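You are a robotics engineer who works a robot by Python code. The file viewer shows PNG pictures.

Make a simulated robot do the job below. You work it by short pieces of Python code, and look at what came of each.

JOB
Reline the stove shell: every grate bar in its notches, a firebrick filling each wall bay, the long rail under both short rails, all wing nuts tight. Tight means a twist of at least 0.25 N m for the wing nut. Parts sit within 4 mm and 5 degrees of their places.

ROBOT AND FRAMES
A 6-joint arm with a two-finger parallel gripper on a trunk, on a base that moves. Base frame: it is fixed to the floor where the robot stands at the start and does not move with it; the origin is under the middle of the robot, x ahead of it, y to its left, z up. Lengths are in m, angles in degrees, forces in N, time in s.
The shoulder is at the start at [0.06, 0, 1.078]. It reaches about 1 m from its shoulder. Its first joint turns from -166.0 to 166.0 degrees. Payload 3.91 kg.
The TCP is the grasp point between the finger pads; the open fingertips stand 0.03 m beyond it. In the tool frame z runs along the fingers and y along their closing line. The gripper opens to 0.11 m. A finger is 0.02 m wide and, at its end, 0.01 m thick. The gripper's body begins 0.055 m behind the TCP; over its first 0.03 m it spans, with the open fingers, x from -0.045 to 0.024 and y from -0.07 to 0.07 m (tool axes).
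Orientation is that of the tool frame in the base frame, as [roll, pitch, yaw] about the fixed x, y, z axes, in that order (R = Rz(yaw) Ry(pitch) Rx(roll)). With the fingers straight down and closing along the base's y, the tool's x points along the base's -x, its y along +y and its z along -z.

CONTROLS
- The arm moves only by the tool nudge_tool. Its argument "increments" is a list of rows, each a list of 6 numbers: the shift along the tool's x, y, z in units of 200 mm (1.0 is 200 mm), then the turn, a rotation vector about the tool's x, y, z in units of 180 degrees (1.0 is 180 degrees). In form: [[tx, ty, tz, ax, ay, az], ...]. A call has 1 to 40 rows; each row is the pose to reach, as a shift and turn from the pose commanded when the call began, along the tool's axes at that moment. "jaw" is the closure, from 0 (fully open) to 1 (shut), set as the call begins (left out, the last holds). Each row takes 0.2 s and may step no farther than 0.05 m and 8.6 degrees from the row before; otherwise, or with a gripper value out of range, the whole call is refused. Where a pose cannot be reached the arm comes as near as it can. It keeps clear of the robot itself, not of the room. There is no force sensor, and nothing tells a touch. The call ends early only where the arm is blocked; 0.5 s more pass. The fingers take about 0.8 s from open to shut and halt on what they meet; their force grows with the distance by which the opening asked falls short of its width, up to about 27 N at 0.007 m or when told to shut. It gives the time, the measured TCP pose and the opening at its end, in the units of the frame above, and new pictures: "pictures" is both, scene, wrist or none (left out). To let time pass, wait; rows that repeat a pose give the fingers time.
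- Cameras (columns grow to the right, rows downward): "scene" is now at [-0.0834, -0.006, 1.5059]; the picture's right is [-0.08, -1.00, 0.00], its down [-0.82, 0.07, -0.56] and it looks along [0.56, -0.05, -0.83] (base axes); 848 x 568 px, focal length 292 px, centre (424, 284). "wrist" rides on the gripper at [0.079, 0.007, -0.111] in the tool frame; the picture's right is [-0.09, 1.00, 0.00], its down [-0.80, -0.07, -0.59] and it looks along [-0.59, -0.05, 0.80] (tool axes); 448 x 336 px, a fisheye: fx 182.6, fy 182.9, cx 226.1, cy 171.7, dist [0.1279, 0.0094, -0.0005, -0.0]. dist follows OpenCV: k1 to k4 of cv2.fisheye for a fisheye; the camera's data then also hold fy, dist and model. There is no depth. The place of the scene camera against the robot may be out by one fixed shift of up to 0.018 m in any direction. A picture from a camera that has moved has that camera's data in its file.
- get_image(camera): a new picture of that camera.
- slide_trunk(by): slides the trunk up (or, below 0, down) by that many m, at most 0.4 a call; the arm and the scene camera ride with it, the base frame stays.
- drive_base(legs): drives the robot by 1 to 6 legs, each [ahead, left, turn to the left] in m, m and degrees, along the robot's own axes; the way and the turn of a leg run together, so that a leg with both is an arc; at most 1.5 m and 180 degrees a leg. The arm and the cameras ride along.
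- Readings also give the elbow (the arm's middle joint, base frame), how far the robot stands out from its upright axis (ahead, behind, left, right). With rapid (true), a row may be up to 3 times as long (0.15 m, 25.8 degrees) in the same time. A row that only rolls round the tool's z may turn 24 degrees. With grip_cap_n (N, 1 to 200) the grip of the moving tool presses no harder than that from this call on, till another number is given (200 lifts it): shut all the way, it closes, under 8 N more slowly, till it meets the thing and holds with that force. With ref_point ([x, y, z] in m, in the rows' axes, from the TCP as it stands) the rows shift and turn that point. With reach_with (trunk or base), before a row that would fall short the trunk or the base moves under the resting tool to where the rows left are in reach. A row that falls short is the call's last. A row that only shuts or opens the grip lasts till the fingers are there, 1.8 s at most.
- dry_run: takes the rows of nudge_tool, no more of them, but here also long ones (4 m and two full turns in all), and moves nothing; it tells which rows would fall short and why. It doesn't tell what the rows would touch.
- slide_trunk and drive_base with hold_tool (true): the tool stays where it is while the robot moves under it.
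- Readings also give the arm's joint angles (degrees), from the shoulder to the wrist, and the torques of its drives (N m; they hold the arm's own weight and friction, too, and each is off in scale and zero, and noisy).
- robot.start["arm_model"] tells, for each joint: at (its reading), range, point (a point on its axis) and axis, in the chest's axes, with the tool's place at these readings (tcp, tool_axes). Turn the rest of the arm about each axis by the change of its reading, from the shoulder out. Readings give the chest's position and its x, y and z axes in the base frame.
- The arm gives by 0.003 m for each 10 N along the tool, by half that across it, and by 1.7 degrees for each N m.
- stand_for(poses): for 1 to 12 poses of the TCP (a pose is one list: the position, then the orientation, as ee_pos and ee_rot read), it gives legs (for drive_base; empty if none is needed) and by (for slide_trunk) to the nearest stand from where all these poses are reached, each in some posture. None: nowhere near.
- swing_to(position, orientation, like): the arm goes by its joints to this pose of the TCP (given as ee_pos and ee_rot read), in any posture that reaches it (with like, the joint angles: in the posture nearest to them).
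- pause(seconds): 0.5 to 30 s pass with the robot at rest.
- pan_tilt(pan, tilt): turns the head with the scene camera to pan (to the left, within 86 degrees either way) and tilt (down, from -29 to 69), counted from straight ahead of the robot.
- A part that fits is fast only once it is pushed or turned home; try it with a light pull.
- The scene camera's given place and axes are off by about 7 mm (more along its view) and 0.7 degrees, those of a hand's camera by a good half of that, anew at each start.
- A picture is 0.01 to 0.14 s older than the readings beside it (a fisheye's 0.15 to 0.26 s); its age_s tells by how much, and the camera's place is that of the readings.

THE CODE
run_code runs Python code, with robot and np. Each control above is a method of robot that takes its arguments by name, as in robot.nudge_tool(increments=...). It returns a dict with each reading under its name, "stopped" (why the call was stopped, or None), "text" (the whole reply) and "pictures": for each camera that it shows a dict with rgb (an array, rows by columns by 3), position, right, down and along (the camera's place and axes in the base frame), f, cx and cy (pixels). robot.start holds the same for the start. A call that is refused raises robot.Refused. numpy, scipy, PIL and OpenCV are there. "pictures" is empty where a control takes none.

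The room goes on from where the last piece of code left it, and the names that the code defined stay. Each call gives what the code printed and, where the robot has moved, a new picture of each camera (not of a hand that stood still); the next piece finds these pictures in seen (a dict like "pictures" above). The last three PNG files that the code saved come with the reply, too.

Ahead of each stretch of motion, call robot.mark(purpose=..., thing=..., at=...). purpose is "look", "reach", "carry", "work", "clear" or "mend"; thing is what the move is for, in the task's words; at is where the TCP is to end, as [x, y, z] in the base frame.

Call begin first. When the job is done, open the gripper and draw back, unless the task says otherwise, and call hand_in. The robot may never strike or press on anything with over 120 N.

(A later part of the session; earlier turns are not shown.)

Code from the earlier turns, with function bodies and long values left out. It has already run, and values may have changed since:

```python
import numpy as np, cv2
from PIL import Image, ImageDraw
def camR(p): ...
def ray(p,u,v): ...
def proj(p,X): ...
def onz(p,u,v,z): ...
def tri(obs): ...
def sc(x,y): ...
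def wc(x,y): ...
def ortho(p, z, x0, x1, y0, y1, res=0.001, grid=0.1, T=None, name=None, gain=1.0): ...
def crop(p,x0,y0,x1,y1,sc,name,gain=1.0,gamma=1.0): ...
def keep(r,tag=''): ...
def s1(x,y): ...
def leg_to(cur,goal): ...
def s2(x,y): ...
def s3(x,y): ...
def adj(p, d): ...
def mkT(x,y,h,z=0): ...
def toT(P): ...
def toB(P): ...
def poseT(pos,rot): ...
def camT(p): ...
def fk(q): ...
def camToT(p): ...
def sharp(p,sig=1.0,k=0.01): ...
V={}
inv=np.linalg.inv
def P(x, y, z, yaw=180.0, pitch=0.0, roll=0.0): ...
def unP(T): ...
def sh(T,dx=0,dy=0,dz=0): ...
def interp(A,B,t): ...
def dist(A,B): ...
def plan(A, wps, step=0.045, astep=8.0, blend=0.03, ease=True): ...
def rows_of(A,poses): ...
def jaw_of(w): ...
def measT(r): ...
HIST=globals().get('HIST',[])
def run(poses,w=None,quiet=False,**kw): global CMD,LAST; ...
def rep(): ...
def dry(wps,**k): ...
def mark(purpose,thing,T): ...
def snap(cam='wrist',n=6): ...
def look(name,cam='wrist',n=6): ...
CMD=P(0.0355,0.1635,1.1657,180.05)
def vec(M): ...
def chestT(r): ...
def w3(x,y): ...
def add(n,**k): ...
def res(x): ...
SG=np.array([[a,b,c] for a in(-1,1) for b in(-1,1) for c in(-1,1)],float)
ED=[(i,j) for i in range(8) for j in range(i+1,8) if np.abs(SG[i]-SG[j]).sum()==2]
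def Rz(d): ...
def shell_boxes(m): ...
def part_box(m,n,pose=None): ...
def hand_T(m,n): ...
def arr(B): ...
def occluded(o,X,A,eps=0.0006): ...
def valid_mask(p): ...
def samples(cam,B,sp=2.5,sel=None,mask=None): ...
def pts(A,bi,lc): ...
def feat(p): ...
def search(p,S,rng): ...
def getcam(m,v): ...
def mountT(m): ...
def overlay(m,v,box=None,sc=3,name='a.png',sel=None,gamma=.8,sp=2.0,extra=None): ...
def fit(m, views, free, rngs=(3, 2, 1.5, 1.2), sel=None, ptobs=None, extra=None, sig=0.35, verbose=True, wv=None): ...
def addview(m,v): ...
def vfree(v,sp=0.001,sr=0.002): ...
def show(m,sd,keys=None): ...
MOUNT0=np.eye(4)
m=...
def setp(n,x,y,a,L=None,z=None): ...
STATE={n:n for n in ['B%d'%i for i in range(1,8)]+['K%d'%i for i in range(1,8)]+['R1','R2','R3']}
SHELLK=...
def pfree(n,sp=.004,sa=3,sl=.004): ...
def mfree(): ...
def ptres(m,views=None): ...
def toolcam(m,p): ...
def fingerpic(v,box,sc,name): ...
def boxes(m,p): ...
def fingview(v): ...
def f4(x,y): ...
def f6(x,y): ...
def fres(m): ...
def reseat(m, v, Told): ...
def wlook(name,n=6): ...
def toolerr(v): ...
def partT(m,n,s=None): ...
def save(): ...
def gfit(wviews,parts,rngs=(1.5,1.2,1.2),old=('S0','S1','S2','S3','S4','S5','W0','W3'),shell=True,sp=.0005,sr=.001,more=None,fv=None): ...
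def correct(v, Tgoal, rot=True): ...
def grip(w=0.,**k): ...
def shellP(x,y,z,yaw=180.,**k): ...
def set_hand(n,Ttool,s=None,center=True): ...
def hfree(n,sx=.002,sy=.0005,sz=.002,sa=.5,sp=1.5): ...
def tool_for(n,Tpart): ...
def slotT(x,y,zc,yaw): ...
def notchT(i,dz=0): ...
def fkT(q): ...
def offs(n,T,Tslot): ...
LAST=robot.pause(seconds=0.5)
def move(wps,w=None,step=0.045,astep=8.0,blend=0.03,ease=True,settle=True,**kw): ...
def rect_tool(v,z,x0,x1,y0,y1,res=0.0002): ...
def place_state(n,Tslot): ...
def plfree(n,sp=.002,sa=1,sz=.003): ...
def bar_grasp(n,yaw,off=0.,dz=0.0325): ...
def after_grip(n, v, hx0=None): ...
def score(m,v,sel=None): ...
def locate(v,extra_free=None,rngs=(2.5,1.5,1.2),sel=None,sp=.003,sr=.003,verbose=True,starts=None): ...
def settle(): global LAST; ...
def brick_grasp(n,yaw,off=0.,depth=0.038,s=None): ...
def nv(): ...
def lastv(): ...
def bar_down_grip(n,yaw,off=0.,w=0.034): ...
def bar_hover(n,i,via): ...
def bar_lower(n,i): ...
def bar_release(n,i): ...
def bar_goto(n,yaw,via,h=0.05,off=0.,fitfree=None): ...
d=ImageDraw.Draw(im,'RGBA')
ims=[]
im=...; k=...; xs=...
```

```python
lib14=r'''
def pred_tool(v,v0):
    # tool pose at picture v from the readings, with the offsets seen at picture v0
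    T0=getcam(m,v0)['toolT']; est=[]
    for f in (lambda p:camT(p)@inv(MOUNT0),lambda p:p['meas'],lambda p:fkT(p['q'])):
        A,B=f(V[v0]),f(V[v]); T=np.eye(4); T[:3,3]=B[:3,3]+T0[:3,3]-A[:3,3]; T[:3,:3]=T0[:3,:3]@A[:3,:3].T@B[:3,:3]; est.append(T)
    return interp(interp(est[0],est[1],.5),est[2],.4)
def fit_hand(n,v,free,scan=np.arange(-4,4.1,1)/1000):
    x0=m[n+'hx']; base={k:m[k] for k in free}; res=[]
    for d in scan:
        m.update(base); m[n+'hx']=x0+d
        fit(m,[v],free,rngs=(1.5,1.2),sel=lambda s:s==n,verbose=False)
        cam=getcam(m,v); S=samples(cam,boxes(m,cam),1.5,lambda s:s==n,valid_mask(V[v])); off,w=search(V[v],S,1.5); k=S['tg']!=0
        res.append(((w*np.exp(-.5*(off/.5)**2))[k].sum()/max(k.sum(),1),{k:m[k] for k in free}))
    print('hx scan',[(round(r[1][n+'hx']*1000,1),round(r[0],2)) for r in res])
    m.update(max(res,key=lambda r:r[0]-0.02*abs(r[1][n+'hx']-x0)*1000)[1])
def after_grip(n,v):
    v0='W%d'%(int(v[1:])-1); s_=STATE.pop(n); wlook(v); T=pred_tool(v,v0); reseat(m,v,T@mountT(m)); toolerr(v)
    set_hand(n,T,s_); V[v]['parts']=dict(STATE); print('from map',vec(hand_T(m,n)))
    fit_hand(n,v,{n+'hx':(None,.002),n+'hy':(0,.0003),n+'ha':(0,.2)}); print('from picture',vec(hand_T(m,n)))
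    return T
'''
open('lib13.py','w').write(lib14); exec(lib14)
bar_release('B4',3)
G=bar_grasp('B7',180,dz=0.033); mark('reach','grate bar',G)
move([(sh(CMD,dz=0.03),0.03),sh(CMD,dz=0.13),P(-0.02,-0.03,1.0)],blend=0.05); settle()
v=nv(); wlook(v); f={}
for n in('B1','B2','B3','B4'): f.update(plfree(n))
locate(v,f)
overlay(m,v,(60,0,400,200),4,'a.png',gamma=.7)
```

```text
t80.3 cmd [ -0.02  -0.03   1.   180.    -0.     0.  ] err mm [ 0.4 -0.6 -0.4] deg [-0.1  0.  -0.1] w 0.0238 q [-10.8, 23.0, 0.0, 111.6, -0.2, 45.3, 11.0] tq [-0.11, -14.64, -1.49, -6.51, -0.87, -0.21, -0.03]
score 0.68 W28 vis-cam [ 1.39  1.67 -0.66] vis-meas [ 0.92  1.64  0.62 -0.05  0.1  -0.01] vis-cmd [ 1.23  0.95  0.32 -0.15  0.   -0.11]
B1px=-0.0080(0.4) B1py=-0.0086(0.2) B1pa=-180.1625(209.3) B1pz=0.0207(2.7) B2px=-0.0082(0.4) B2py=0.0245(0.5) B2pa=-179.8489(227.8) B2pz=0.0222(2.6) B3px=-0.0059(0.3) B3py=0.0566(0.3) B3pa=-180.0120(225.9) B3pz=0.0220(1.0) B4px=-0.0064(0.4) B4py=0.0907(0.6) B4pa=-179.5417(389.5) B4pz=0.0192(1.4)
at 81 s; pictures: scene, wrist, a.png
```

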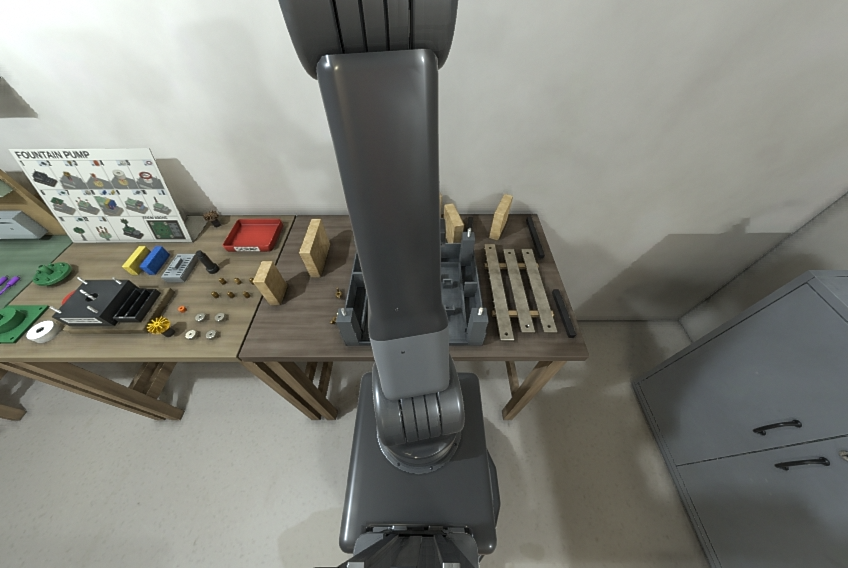

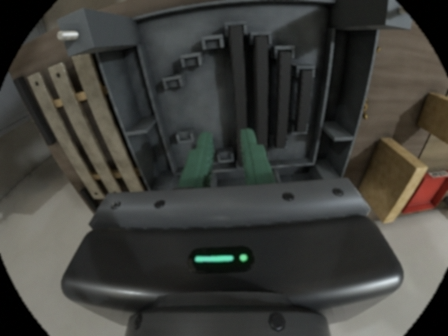

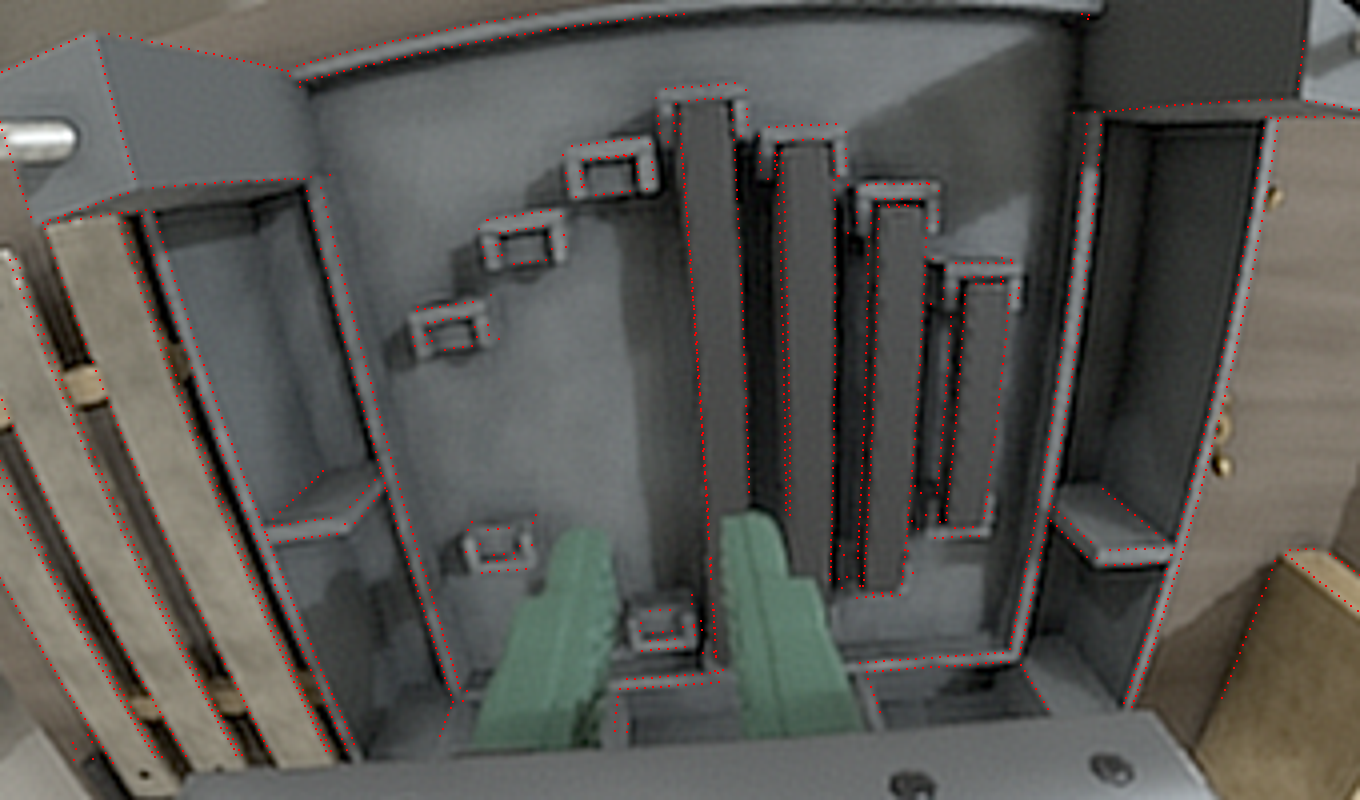

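```python
move([P(-0.05,-0.36,1.0,181),(sh(G,dz=0.12),0.045),(sh(G,dz=0.05),0.04)],blend=0.06,w=0.036); settle()
v=nv(); wlook(v); f=pfree('B7',.002,1,.001)
for n in('R1','R2','R3'): f.update(pfree(n,.001,.3,.001))
locate(v,f)
overlay(m,v,(0,0,448,200),3,'a.png',gamma=.7)
S6=look('S6','scene',3); S6['parts']=dict(STATE); addview(m,'S6'); crop(S6,480,170,680,370,5,'b.png',gamma=.7)
```

```text
t84.2 cmd [ -0.0562  -0.4323   0.886  181.8457  -0.       0.    ] err mm [-1.3 -2.   1.5] deg [ 0.01 -0.2  -0.05] w 0.0359 q [45.0, 50.2, 0.0, 87.1, 0.0, 42.6, -46.8] tq [-0.24, -24.88, -0.9, -6.43, -0.84, -0.22, 0.04]
score 0.68 W29 vis-cam [-0.9  -1.    1.62] vis-meas [ 0.11  0.16  1.17 -0.03  0.14  0.09] vis-cmd [-1.04 -2.02  2.61 -0.03 -0.06  0.04]
B7x=-0.0561(0.5) B7y=-0.4328(0.6) B7a=1.3272(238.4) B7L=0.1537(0.5) R1x=0.0299(0.6) R1y=-0.2563(0.4) R1a=-0.1586(175.1) R1L=0.3564(0.9) R2x=0.0297(0.5) R2y=-0.3165(0.4) R2a=-0.1815(165.5) R2L=0.3095(0.9) R3x=0.0296(0.6) R3y=-0.3761(0.5) R3a=-0.1168(171.7) R3L=0.3093(0.9)
at 85 s; pictures: scene, wrist, a.png, b.png
```

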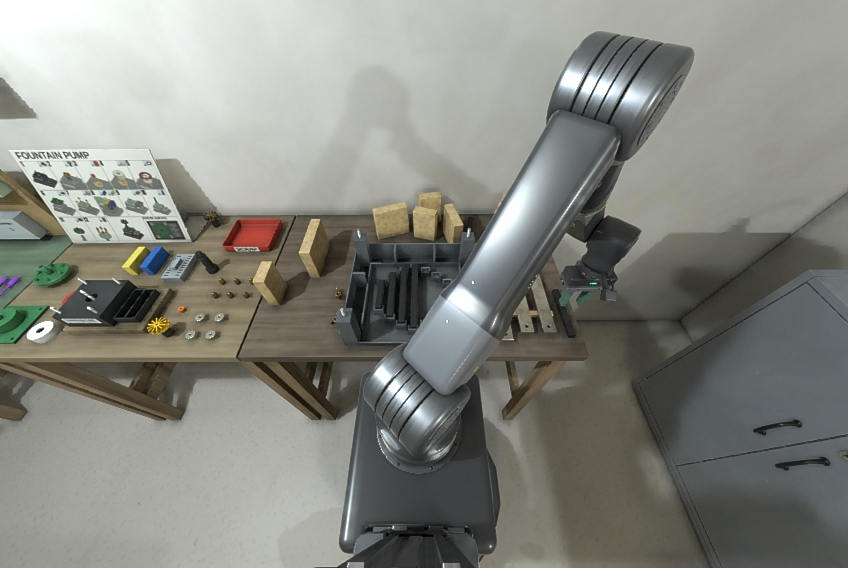

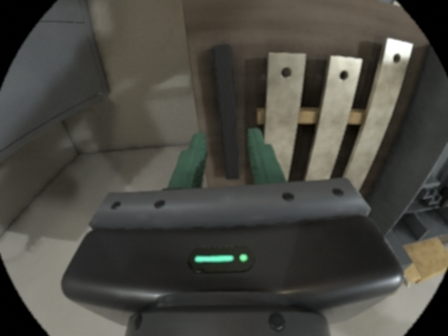

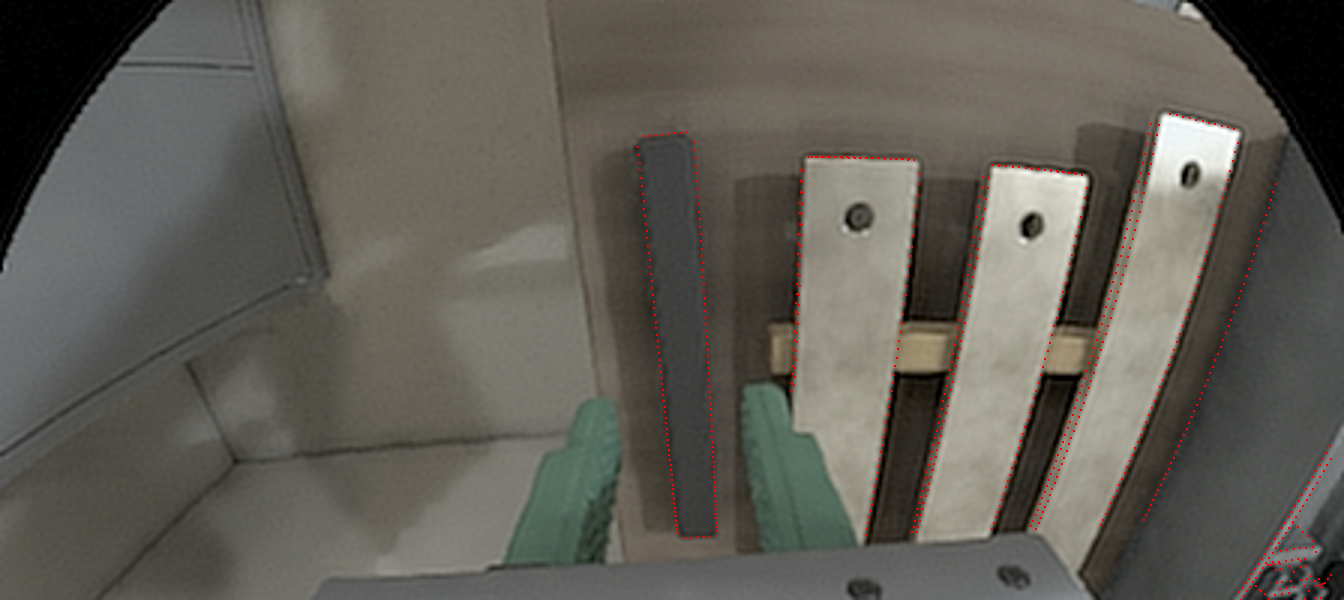

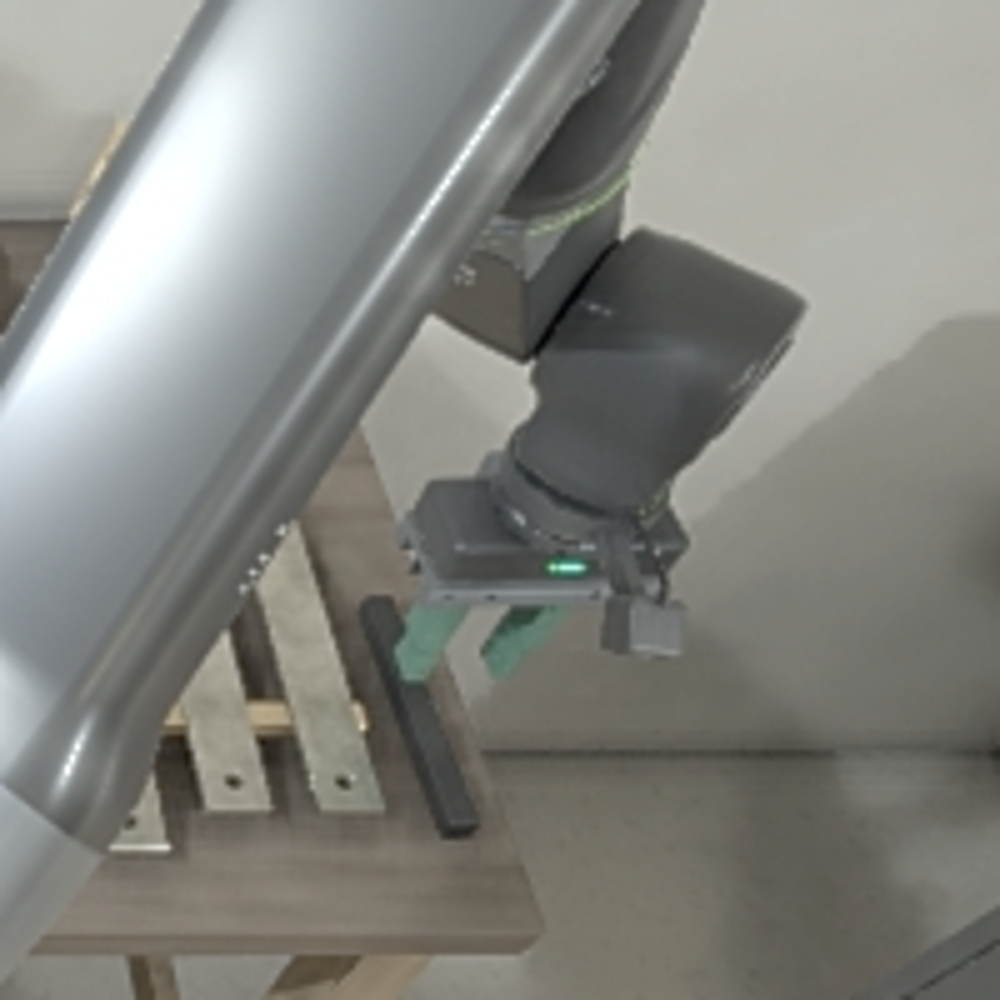

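```python
bar_down_grip('B7',181,w=0.030)
assert abs(LAST['grip_width']-0.0177)<0.001
m['B7L']=0.153
if bar_hover('B7',-2,[P(-0.015,-0.11,1.005)]): bar_lower('B7',-2)
overlay(m,lastv(),(100,0,380,200),3,'a.png',gamma=.7); save()
def toolboxes():
    def b(n,x0,x1,y0,y1,z0,z1): return (n,np.array([(x0+x1)/2,(y0+y1)/2,(z0+z1)/2]),np.abs([x1-x0,y1-y0,z1-z0])/2,np.eye(3))
    return [b('body',-.045,.024,-.07,.07,-.055,-.11),b('cam',.06,.11,-.015,.03,-.097,-.145),b('flange',-.045,.045,-.045,.045,-.11,-.25)]
T=getcam(m,'W29')['toolT']; c=getcam(m,'S6'); im=crop(V['S6'],540,200,660,320,8,None,gamma=.7); d=ImageDraw.Draw(im)
for n,cc,h,R in toolboxes()+[('f',np.array([0,.023,0]),np.array([.01,.005,.03]),0),('f',np.array([0,-.023,0]),np.array([.01,.005,.03]),0)]:
    uv=(proj(c,(cc+SG*h)@T[:3,:3].T+T[:3,3])-[540,200]+.5)*8
    for a,b_ in ED: d.line([tuple(uv[a]),tuple(uv[b_])],fill=(255,0,0))
im.save('b.png')
```

```text
t86.0 cmd [ -0.0551  -0.4308   0.8333 181.3272  -0.      -0.    ] err mm [-0.4 -1.3  1.4] deg [ 0.1   0.1  -0.03] w 0.0295 q [44.6, 56.1, 0.0, 87.1, 0.1, 36.9, -46.0] tq [0.06, -25.58, -1.14, -5.36, -0.74, -0.22, 0.0]
t86.7 cmd [ -0.0551  -0.4308   0.8333 181.3272  -0.      -0.    ] err mm [ 0.3 -0.2  1. ] deg [ 0.1   0.1  -0.03] w 0.0176 q [44.6, 56.1, 0.0, 87.0, 0.2, 37.0, -46.0] tq [-0.32, -25.25, -1.38, -5.54, -0.94, -0.26, 0.06]
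W30 vis-cam [-0.75 -0.48  1.32] vis-meas [-0.29 -0.13  2.03  0.04  0.02  0.06] vis-cmd [-0.02 -0.36  2.98  0.14  0.12  0.03]
from map [  1.     0.    26.43 180.    -0.     0.19]
hx scan [(np.float64(-2.6), np.float64(0.34)), (np.float64(-1.6), np.float64(0.86)), (np.float64(-0.6), np.float64(0.67)), (np.float64(0.5), np.float64(0.93)), (np.float64(0.5), np.float64(0.93)), (np.float64(2.7), np.float64(0.17)), (np.float64(2.8), np.float64(0.18)), (np.float64(2.8), np.float64(0.18)), (np.float64(5.0), np.float64(0.0))]
from picture [  0.46  -0.07  26.43 180.    -0.12   0.19]
t91.1 cmd [ -0.0052  -0.0743   0.8695 180.1246   0.1202   0.    ] err mm [-0.3 -3.5  0.6] deg [-0.2   0.28  0.18] w 0.0176 q [-2.9, 43.3, 0.0, 112.3, -0.4, 24.6, 3.0] tq [0.18, -20.81, -1.19, -4.51, -0.64, -0.16, -0.03]
score 0.61 W31 vis-cam [-0.6  -1.27  0.87] vis-meas [ 0.93  1.31  1.72 -0.07 -0.25 -0.11] vis-cmd [ 0.74 -2.17  2.39 -0.27  0.03  0.07]
B7hx=0.0011(0.1) B7hy=0.0001(0.1) B7hz=0.0263(0.5) B7ha=-0.0091(147.4) B7hp=-0.0649(297.2)
B7 part-slot mm [ 0.59 -1.73 14.04] deg [-0.27  0.09  0.08]
at 92 s; pictures: scene, wrist, a.png, b.png
```

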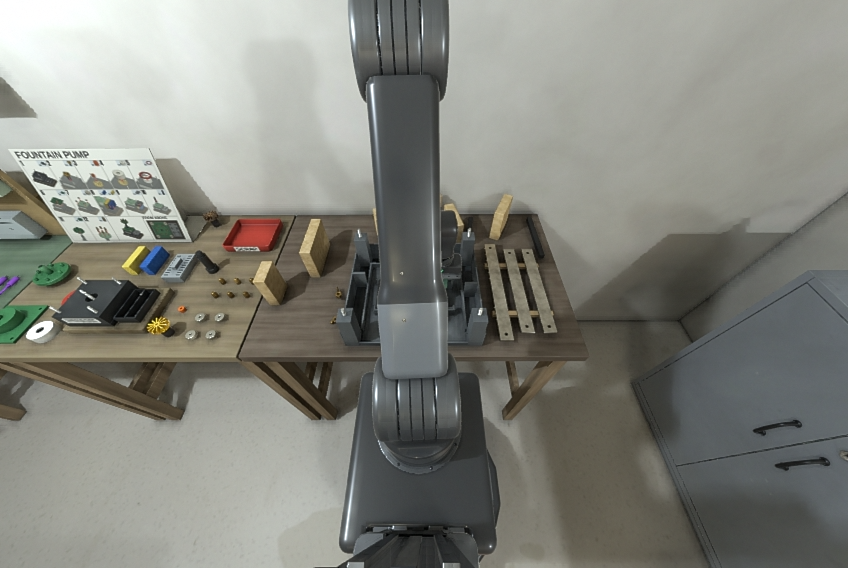

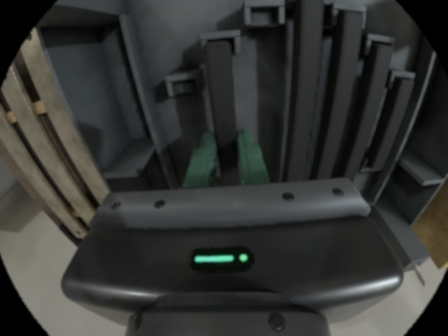

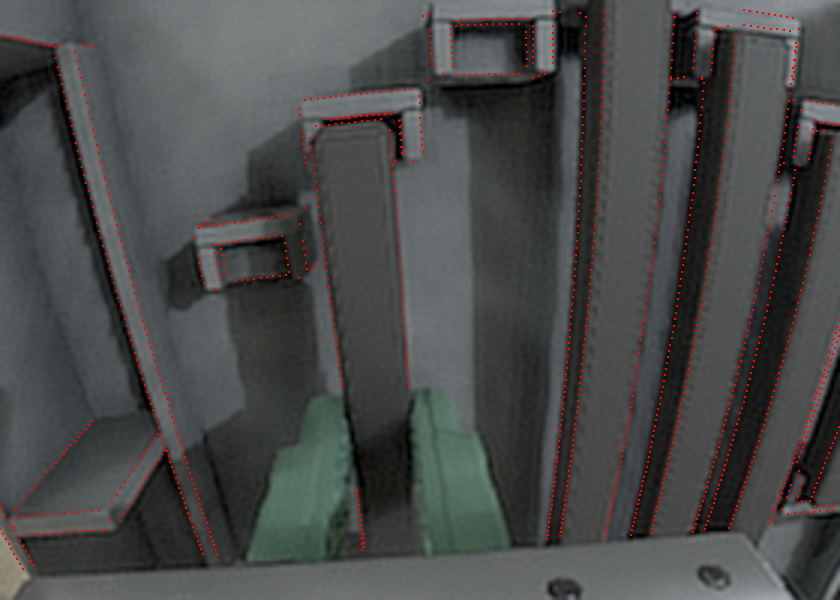

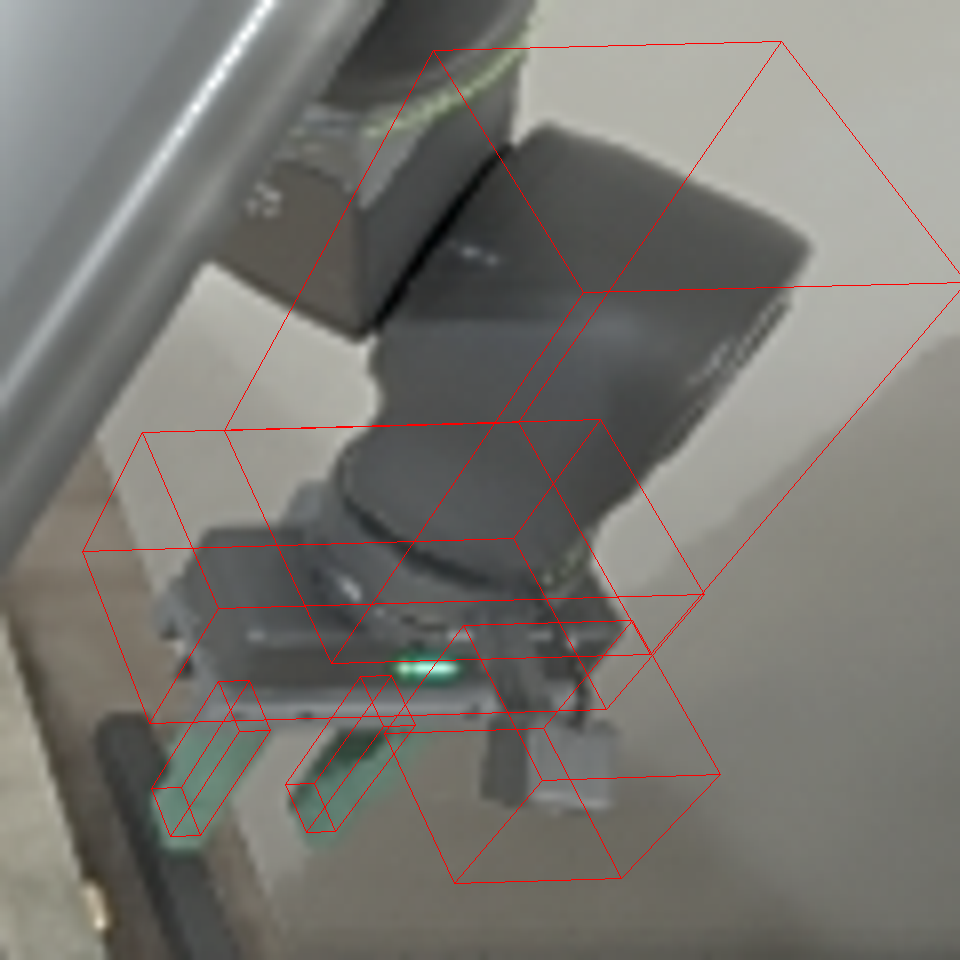

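```python
d,a=bar_lower('B7',-2)
overlay(m,lastv(),(100,0,380,200),3,'a.png',gamma=.7); save()
```

```text
t92.5 cmd [ -0.0059  -0.0726   0.855  180.0467   0.0317  -0.2663] err mm [-0.8 -1.9  1.1] deg [-0.07  0.27  0.15] w 0.0176 q [-3.3, 45.5, 0.0, 112.4, 0.4, 22.3, 2.8] tq [-1.66, -19.27, -1.34, -3.66, -0.06, -0.46, -0.14]
score 0.63 W32 vis-cam [-0.26 -0.32  0.84] vis-meas [ 0.97  1.08  1.69 -0.06 -0.21 -0.07] vis-cmd [ 0.19 -0.85  2.8  -0.13  0.05  0.08]
B7hx=0.0010(0.1) B7hy=0.0003(0.1) B7hz=0.0263(0.5) B7ha=0.1206(147.3) B7hp=-0.0804(298.0)
B7 part-slot mm [-0.44  1.59 -0.15] deg [ 0.14  0.01 -0.12]
at 93 s; pictures: scene, wrist, a.png
```

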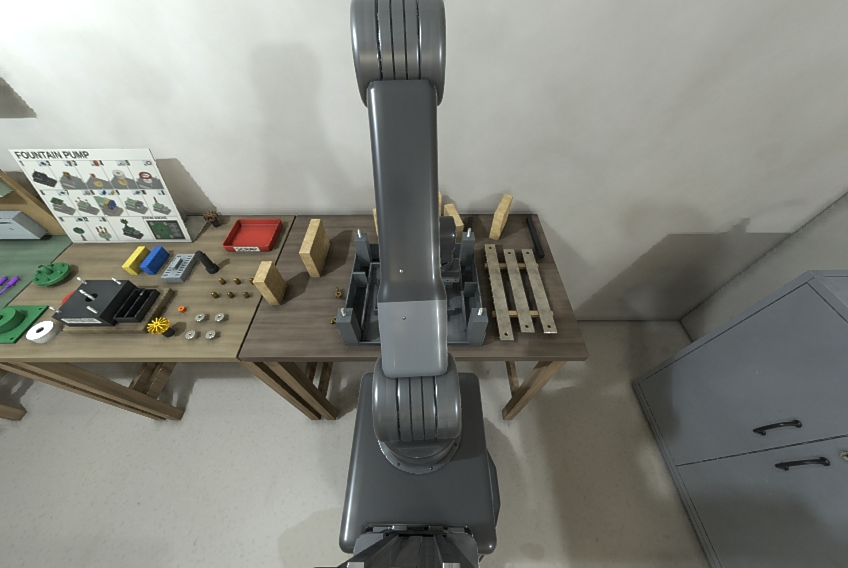

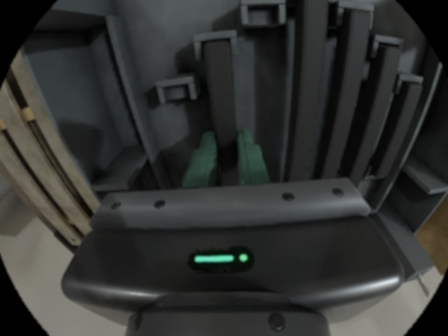

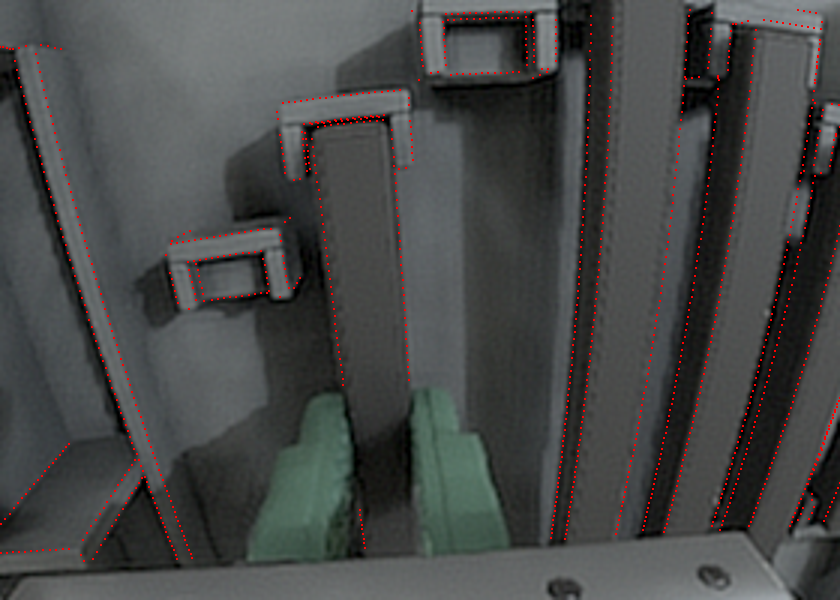

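```python
bar_release('B7',-2)
m['B6L']=0.194; m['B6x']=0.256
G=bar_grasp('B6',180,dz=0.033); mark('reach','grate bar',G)
print(dry([sh(CMD,dz=0.15),sh(G,dz=0.17),G]))
move([(sh(CMD,dz=0.03),0.03),sh(CMD,dz=0.15),sh(G,dz=0.18),(sh(G,dz=0.09),0.04)],blend=0.05); settle()
v=nv(); wlook(v); f=pfree('B6',.003,1,.002)
for n in('K7','B5'): f.update(pfree(n,.002,1,.001))
locate(v,f)
overlay(m,v,(0,0,448,200),3,'a.png',gamma=.7)
```

```text
every row is in reach
t98.2 cmd [  0.256   -0.423    0.926  180.1315  -0.      -0.    ] err mm [-1.2 -3.6 -0.5] deg [-0.1   0.1   0.07] w 0.0237 q [27.2, 72.0, 0.0, 30.3, -0.1, 77.6, -27.4] tq [-0.08, -33.86, -1.46, -9.44, -1.16, -0.22, 0.02]
score 0.73 W33 vis-cam [-1.57 -0.07 -0.85] vis-meas [-1.61  0.41 -0.7   0.38  0.05 -0.08] vis-cmd [-2.83 -3.23 -1.05  0.28  0.15 -0.01]
B6x=0.2557(0.5) B6y=-0.4226(0.3) B6a=0.1694(231.1) B6L=0.1943(1.0) K7x=0.2994(0.3) K7y=-0.3029(0.3) K7a=-26.3779(345.2) K7L=0.1122(0.5) B5x=0.3052(0.6) B5y=-0.2008(0.6) B5a=-9.4071(846.8) B5L=0.0977(1.0)
at 99 s; pictures: scene, wrist, a.png
```

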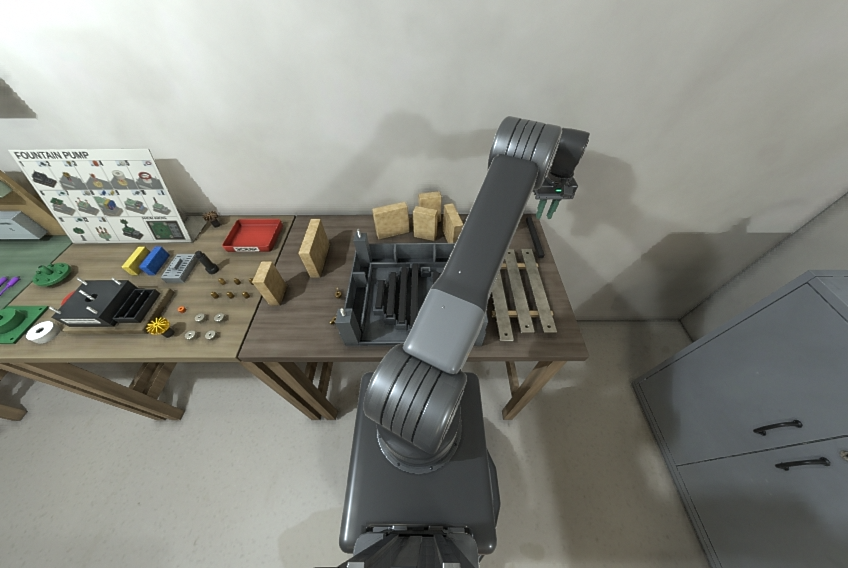

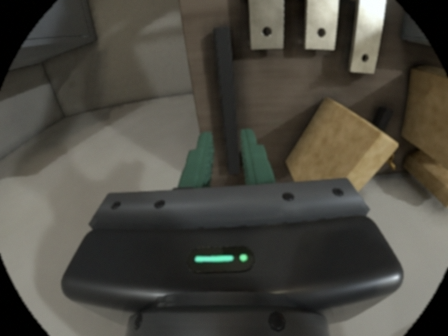

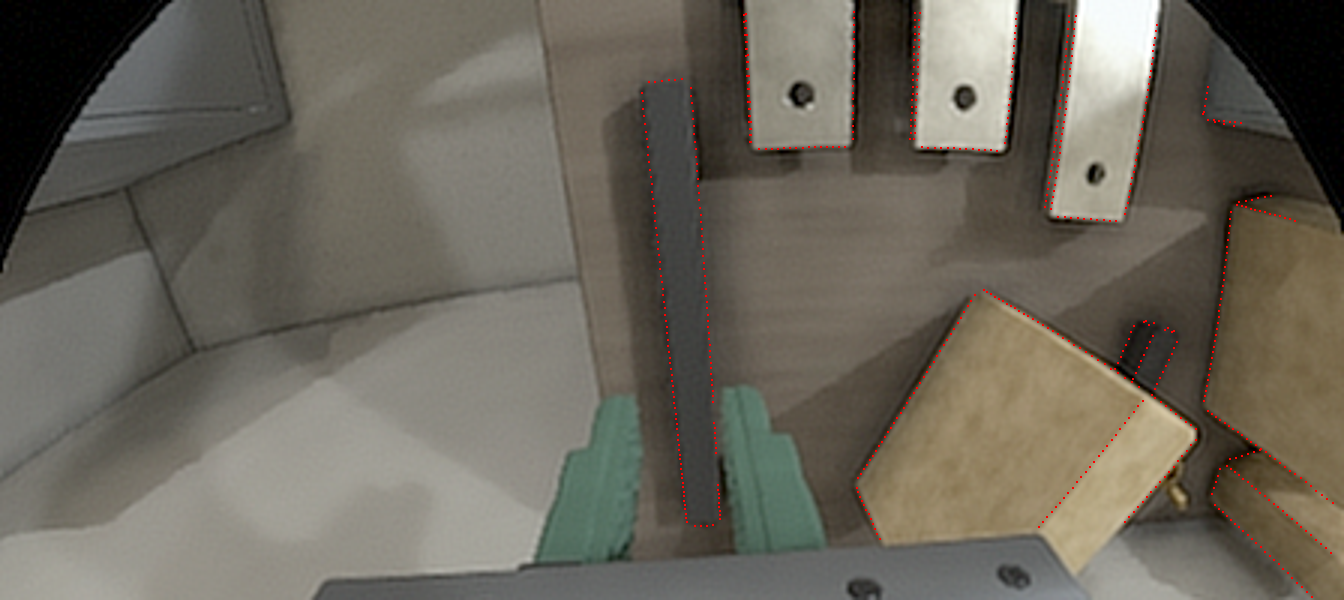

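```python
def bar_down_grip(n,yaw,off=0.,w=0.034,dz=0.033):
    G=bar_grasp(n,yaw,off,dz=dz); g=correct(lastv(),G,rot=False); move([(sh(g,dz=0.03),0.035),(g,0.018)],w=w); grip(0); after_grip(n,nv())
def bar_hover(n,i,via,ff=(0.,0.0008)):
    m[n+'hy']=0.; m[n+'ha']=0.; m[n+'hp']=0.
    H=sh(tool_for(n,notchT(i,0.0125)),dx=ff[0],dy=ff[1],dz=-0.0015)
    mark('carry','grate bar',tool_for(n,notchT(i)))
    move([(sh(CMD,dz=0.02),0.02),sh(CMD,dz=0.175)]+via+[sh(H,dz=0.07),(H,0.025)],blend=0.05); settle()
    v=nv(); wlook(v); T=locate(v,hfree(n,sx=.0005,sy=.0003,sz=.0005,sp=.3,sa=.2)); d,a=offs(n,T,notchT(i))
    return score(m,v)>0.57 and np.abs(d[:2]).max()<4 and d[2]>9
def bar_lower(n,i,gain=0.6):
    g=correct(lastv(),tool_for(n,notchT(i,-0.0005)),rot=False); g[1,3]=CMD[1,3]+gain*(g[1,3]-CMD[1,3]); g[:3,:3]=CMD[:3,:3]
    move([(sh(g,dz=0.009),0.005),(g,0.006)],ease=False,blend=0.002); settle()
    v=nv(); wlook(v); T=locate(v,hfree(n,sx=.0005,sy=.0003,sz=.0005,sp=.3,sa=.2)); return offs(n,T,notchT(i))
bar_down_grip('B6',180,0.002,w=0.036,dz=0.0315)
assert abs(LAST['grip_width']-0.0177)<0.001
overlay(m,lastv(),(150,0,300,190),4,'b.png',gamma=.7)
if bar_hover('B6',-1,[P(0.02,-0.07,1.01)]): bar_lower('B6',-1)
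overlay(m,lastv(),(100,0,380,200),3,'a.png',gamma=.7); save()
```

```text
t100.8 cmd [  0.2565  -0.4193   0.8355 180.1694  -0.       0.    ] err mm [-0.8 -2.  -0.1] deg [-0.    0.2   0.03] w 0.036 q [26.9, 78.4, 0.0, 31.7, -0.1, 69.9, -27.1] tq [0.25, -33.95, -1.25, -9.8, -1.02, -0.08, -0.09]
t101.6 cmd [  0.2565  -0.4193   0.8355 180.1694  -0.       0.    ] err mm [-0.9 -2.2 -0.2] deg [-0.    0.2   0.03] w 0.0177 q [26.9, 78.5, 0.0, 31.7, -0.2, 69.9, -27.0] tq [-0.51, -33.57, -1.21, -9.14, -0.83, -0.08, -0.01]
W34 vis-cam [-2.15 -0.65 -0.13] vis-meas [-2.39  0.26 -1.57  0.3   0.09 -0.13] vis-cmd [-3.32 -1.92 -1.78  0.3   0.29 -0.1 ]
from map [ -2.61   0.    23.82 180.    -0.     0.45]
hx scan [(np.float64(-5.9), np.float64(0.13)), (np.float64(-5.8), np.float64(0.13)), (np.float64(-4.9), np.float64(0.66)), (np.float64(-3.8), np.float64(0.33)), (np.float64(-3.1), np.float64(0.61)), (np.float64(-1.2), np.float64(0.21)), (np.float64(-1.1), np.float64(0.21)), (np.float64(0.5), np.float64(0.04)), (np.float64(1.6), np.float64(0.06))]
from picture [ -4.89  -0.28  23.82 180.    -0.23   0.45]
t106.3 cmd [ -0.0112  -0.041    0.8664 180.1246  -0.       0.    ] err mm [ 0.9 -2.4 -1.9] deg [0.1  0.3  0.08] w 0.0177 q [-8.3, 43.7, 0.0, 113.5, 0.1, 23.0, 8.0] tq [0.42, -21.14, -1.51, -4.3, -0.57, -0.12, 0.03]
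score 0.60 W35 vis-cam [-0.37  0.74  1.03] vis-meas [ 0.99  0.74  2.51 -0.08 -0.08 -0.06] vis-cmd [ 1.75 -1.62  0.69  0.02  0.22  0.02]
B6hx=-0.0044(0.2) B6hy=0.0004(0.2) B6hz=0.0237(0.5) B6ha=0.1218(140.9) B6hp=0.0406(296.0)
B6 part-slot mm [ 1.13 -0.4  11.76] deg [ 0.01  0.26 -0.1 ]
t107.8 cmd [ -0.0124  -0.0408   0.8541 180.1246  -0.       0.    ] err mm [ 1.6 -3.1  6.6] deg [-0.    0.1   0.28] w 0.0177 q [-8.4, 44.7, 0.0, 113.7, 0.0, 21.7, 8.1] tq [-0.5, -15.62, -1.17, -0.76, 0.17, 0.81, 0.05]
score 0.60 W36 vis-cam [0.21 0.27 2.29] vis-meas [ 0.81  1.53  0.72 -0.05 -0.07 -0.17] vis-cmd [ 2.37 -1.58  7.18 -0.05  0.03  0.1 ]
B6hx=-0.0041(0.1) B6hy=0.0006(0.2) B6hz=0.0237(0.5) B6ha=0.2196(136.1) B6hp=0.0355(291.5)
B6 part-slot mm [0.31 0.03 5.99] deg [-0.05  0.07 -0.12]
at 108 s; pictures: scene, wrist, b.png, a.png
```

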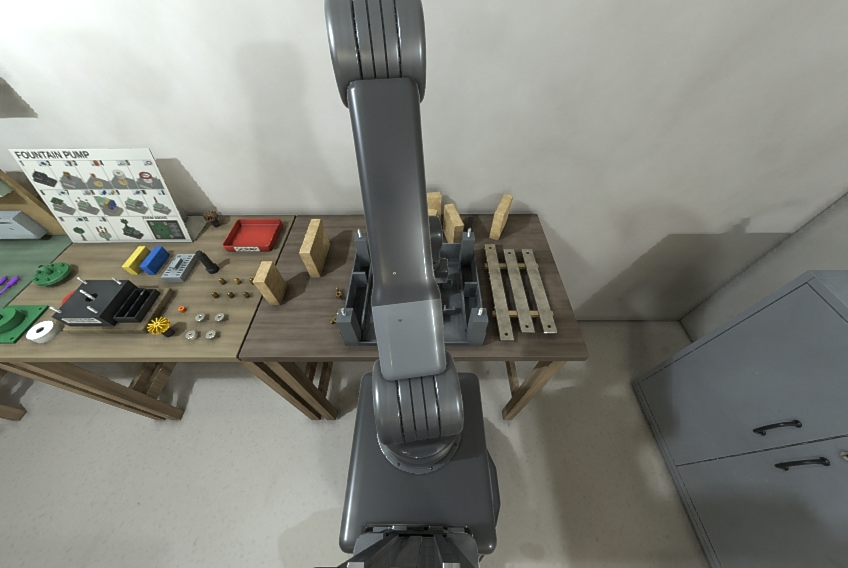

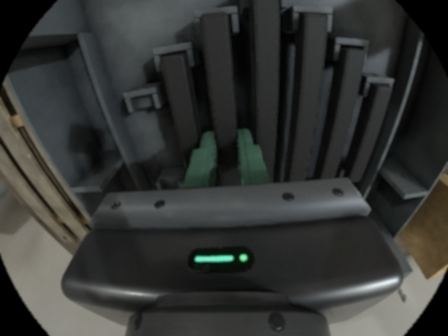

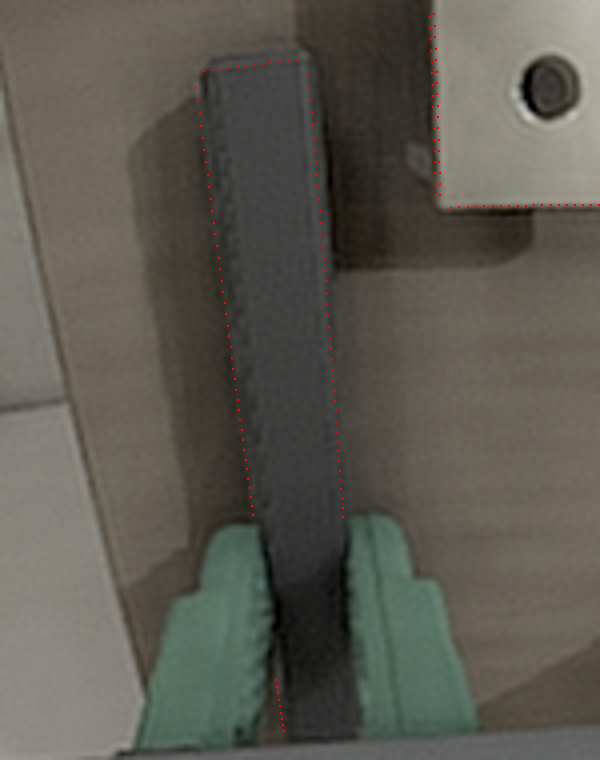

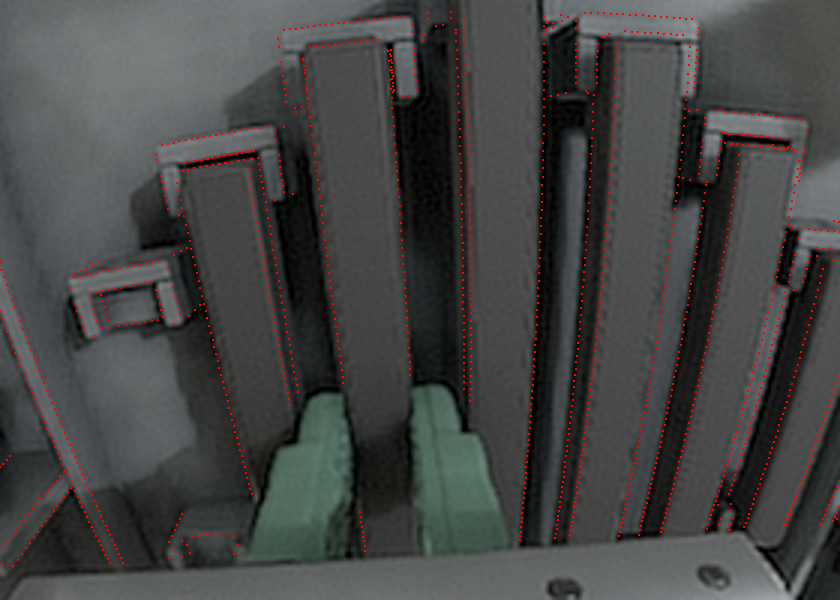

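```python
ims=[]
for v in('W34','W35','W36'):
    im,xs,ys=rect_tool(v,0.0185,-0.04,0.105,-0.025,0.025,0.00013); ims.append(np.clip(im*(1.3 if v=='W34' else 2.4),0,255).astype(np.uint8))
im=Image.fromarray(np.concatenate(ims,1)); d=ImageDraw.Draw(im,'RGBA')
for x in(0.09,0.095): d.line([(0,(0.105-x)/0.00013),(im.width,(0.105-x)/0.00013)],fill=(0,255,255,60))
im.save('a.png')
for v in('W34','W35','W36'):
    im,xs,ys=rect_tool(v,0.0185,-0.04,0.105,-0.015,0.015,0.0001); g=im.mean(2)
    for xa,xb in((0.06,0.078),(0.018,0.03)):
        pr=g[(xs>xa)&(xs<xb)].mean(0); print(v,xa,np.round(pr[(ys>-0.0105)&(ys<-0.0055)][::4]).astype(int),np.round(pr[(ys>0.0055)&(ys<0.0115)][::4]).astype(int))
for h in HIST[-4:]: print(h['r']['time'],fkT(h['r']['joint angles'])[:3,3],measT(h['r'])[:3,3])
```

```text
W34 0.06 [25 24 25 27 28 27 25 26 30 32 32 32 34] [38 35 36 41 44 42 39 37 35 26 13  5  6 11 13]
W34 0.018 [19 18 20 24 27 29 28 26 26 27 28 29 30] [32 30 31 32 34 34 32 31 33 35 36 36 35 35 36]
W35 0.06 [18 20 23 26 28 27 26 29 34 36 36 37 40] [43 41 44 50 51 45 38 34 31 22 10  3  5  9 10]
W35 0.018 [17 19 22 24 24 24 24 26 30 32 33 33 35] [36 36 37 38 39 40 40 38 31 21 13  8  8 11 13]
W36 0.06 [ 4  4 10 19 25 26 27 32 36 37 36 38 42] [43 42 43 48 51 47 40 36 34 27 13  1  0  5  8]
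W36 0.018 [ 3  4  8 14 19 23 25 27 30 32 33 34 36] [36 36 37 38 39 40 38 36 31 22 14  8  5  7  9]
100.8 [ 0.2526 -0.4199  0.8381] [ 0.2557 -0.4213  0.8354]
101.6 [ 0.2521 -0.42    0.8369] [ 0.2556 -0.4215  0.8353]
106.3 [-0.0111 -0.0433  0.8674] [-0.0104 -0.0434  0.8645]
107.8 [-0.0119 -0.0429  0.8609] [-0.0109 -0.0439  0.8607]
at 108 s; pictures: a.png
```

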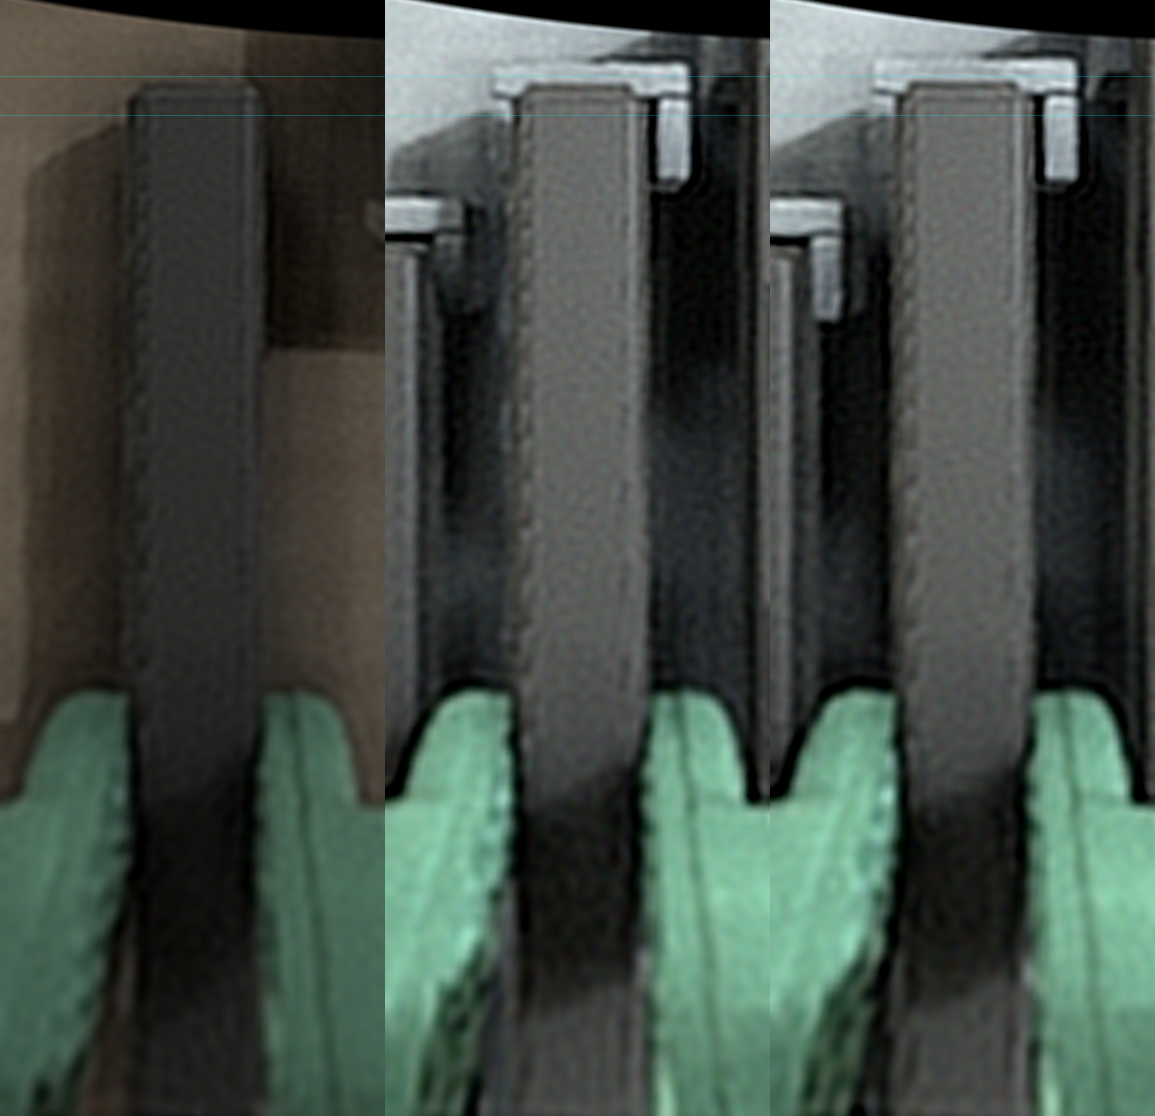

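```python
lib15=r'''
def shell_boxes(m):
    R=Rz(m['syaw']); o=np.array([m['sx'],m['sy'],m['z0']]); B=[]
    def bx(n,x0,x1,y0,y1,z0,z1):
        B.append((n,o+R@np.array([(x0+x1)/2,(y0+y1)/2,(z0+z1)/2]),np.abs([x1-x0,y1-y0,z1-z0])/2,R))
    px,py,pw,pv=m['px'],m['py'],m['pw'],m['pv']; t=m['wt']; X=px+pw; Y=py+pv
    for a in(-1,1):
        for b in(-1,1): bx('post',a*px-pw,a*px+pw,b*py-pv,b*py+pv,0,m['ph'] if a<0 else m['phb'])
    bx('floor',-X,m['ox'],-m['oy'],m['oy'],0,m['fh'])
    bx('wall',m['ox']-t,m['ox'],-m['oy'],m['oy'],0,m['wh'])
    for b in(-1,1):
        bx('wall',-X,m['ox'],b*(m['oy']-t),b*m['oy'],0,m['wh'])
        bx('kerb',-px+pw,m['kx'],b*(m['ky']-m['kt']),b*m['ky'],0,m['kh'])
    bx('kerb',m['kx']-m['kt'],m['kx'],-m['ky'],m['ky'],0,m['kh'])
    bx('lip',-m['lx'],-m['lx']+m['kt'],-py+pv,py-pv,0,m['lh'])
    d=m['dt']/2
    for k in('d1','d2'): bx('div',m['kx'],m['ox']-t,m[k]-d,m[k]+d,0,m['dh'])
    bx('div',m['dl']-d,m['dl']+d,m['ky'],m['oy']-t,0,m['dh']); bx('div',m['dr']-d,m['dr']+d,-m['ky'],-m['oy']+t,0,m['dh'])
    for i in range(-3,4):
        y=i*m['np']; w=m['nw']; nt=m['nt']
        for a in(-1,1):
            c=m['nx']; L=m['nL%d'%abs(i)]+m.get('nd%d_%d_'%(i,a),0)
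            bx('notch',c+a*L,c+a*(L+nt),y-w-nt,y+w+nt,0,m['nh'])
            for b in(-1,1): bx('notch',c+a*(L-m['nl']),c+a*L,y+b*w,y+b*(w+nt),0,m['nh'])
            bx('seat',c+a*(L-m['nl']),c+a*L,y-w,y+w,0,m['sh'])
    return B
'''
open('lib14.py','w').write(lib15); exec(lib15)
m['phb']=m['ph']-0.004; SHELLK['phb']=.004
mm=dict(m); f={}
for i in range(-3,4):
    for a in(-1,1): k='nd%d_%d_'%(i,a); mm[k]=0.; f[k]=(0,.003)
vs=['W4','W5','W8','W10','W12','W15','W22','W26','W28','W31','W35','W36','S2','S3']
sd=fit(mm,vs,f,rngs=(2,1.5,1.2),sel=lambda s:s in('notch','seat'),verbose=False)
for i in range(-3,4): print(i,[round(mm['nd%d_%d_'%(i,a)]*1000,1) for a in(-1,1)],[round(sd['nd%d_%d_'%(i,a)]*1000,1) for a in(-1,1)])
for v in('S0','S1','S2','S3'): V[v]['parts']['B6']='B6'
ims=[overlay(m,'W33',(200,15,250,45),12,None),overlay(m,'W33',(210,155,260,185),12,None)]
Image.fromarray(np.concatenate([np.array(i) for i in ims],1)).save('a.png')
overlay(m,'S2',(730,330,800,405),10,'b.png')
```

```text
-3 [np.float64(0.1), np.float64(0.0)] [np.float64(0.0), np.float64(0.1)]
-2 [np.float64(-0.0), np.float64(0.1)] [np.float64(0.0), np.float64(0.2)]
-1 [np.float64(-0.0), np.float64(-0.2)] [np.float64(0.0), np.float64(0.2)]
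0 [np.float64(0.3), np.float64(0.0)] [np.float64(0.1), np.float64(0.3)]
1 [np.float64(-0.1), np.float64(0.0)] [np.float64(0.0), np.float64(0.3)]
2 [np.float64(-0.1), np.float64(-0.1)] [np.float64(0.0), np.float64(0.2)]
3 [np.float64(0.0), np.float64(0.0)] [np.float64(0.0), np.float64(0.1)]
at 108 s; pictures: a.png, b.png
```

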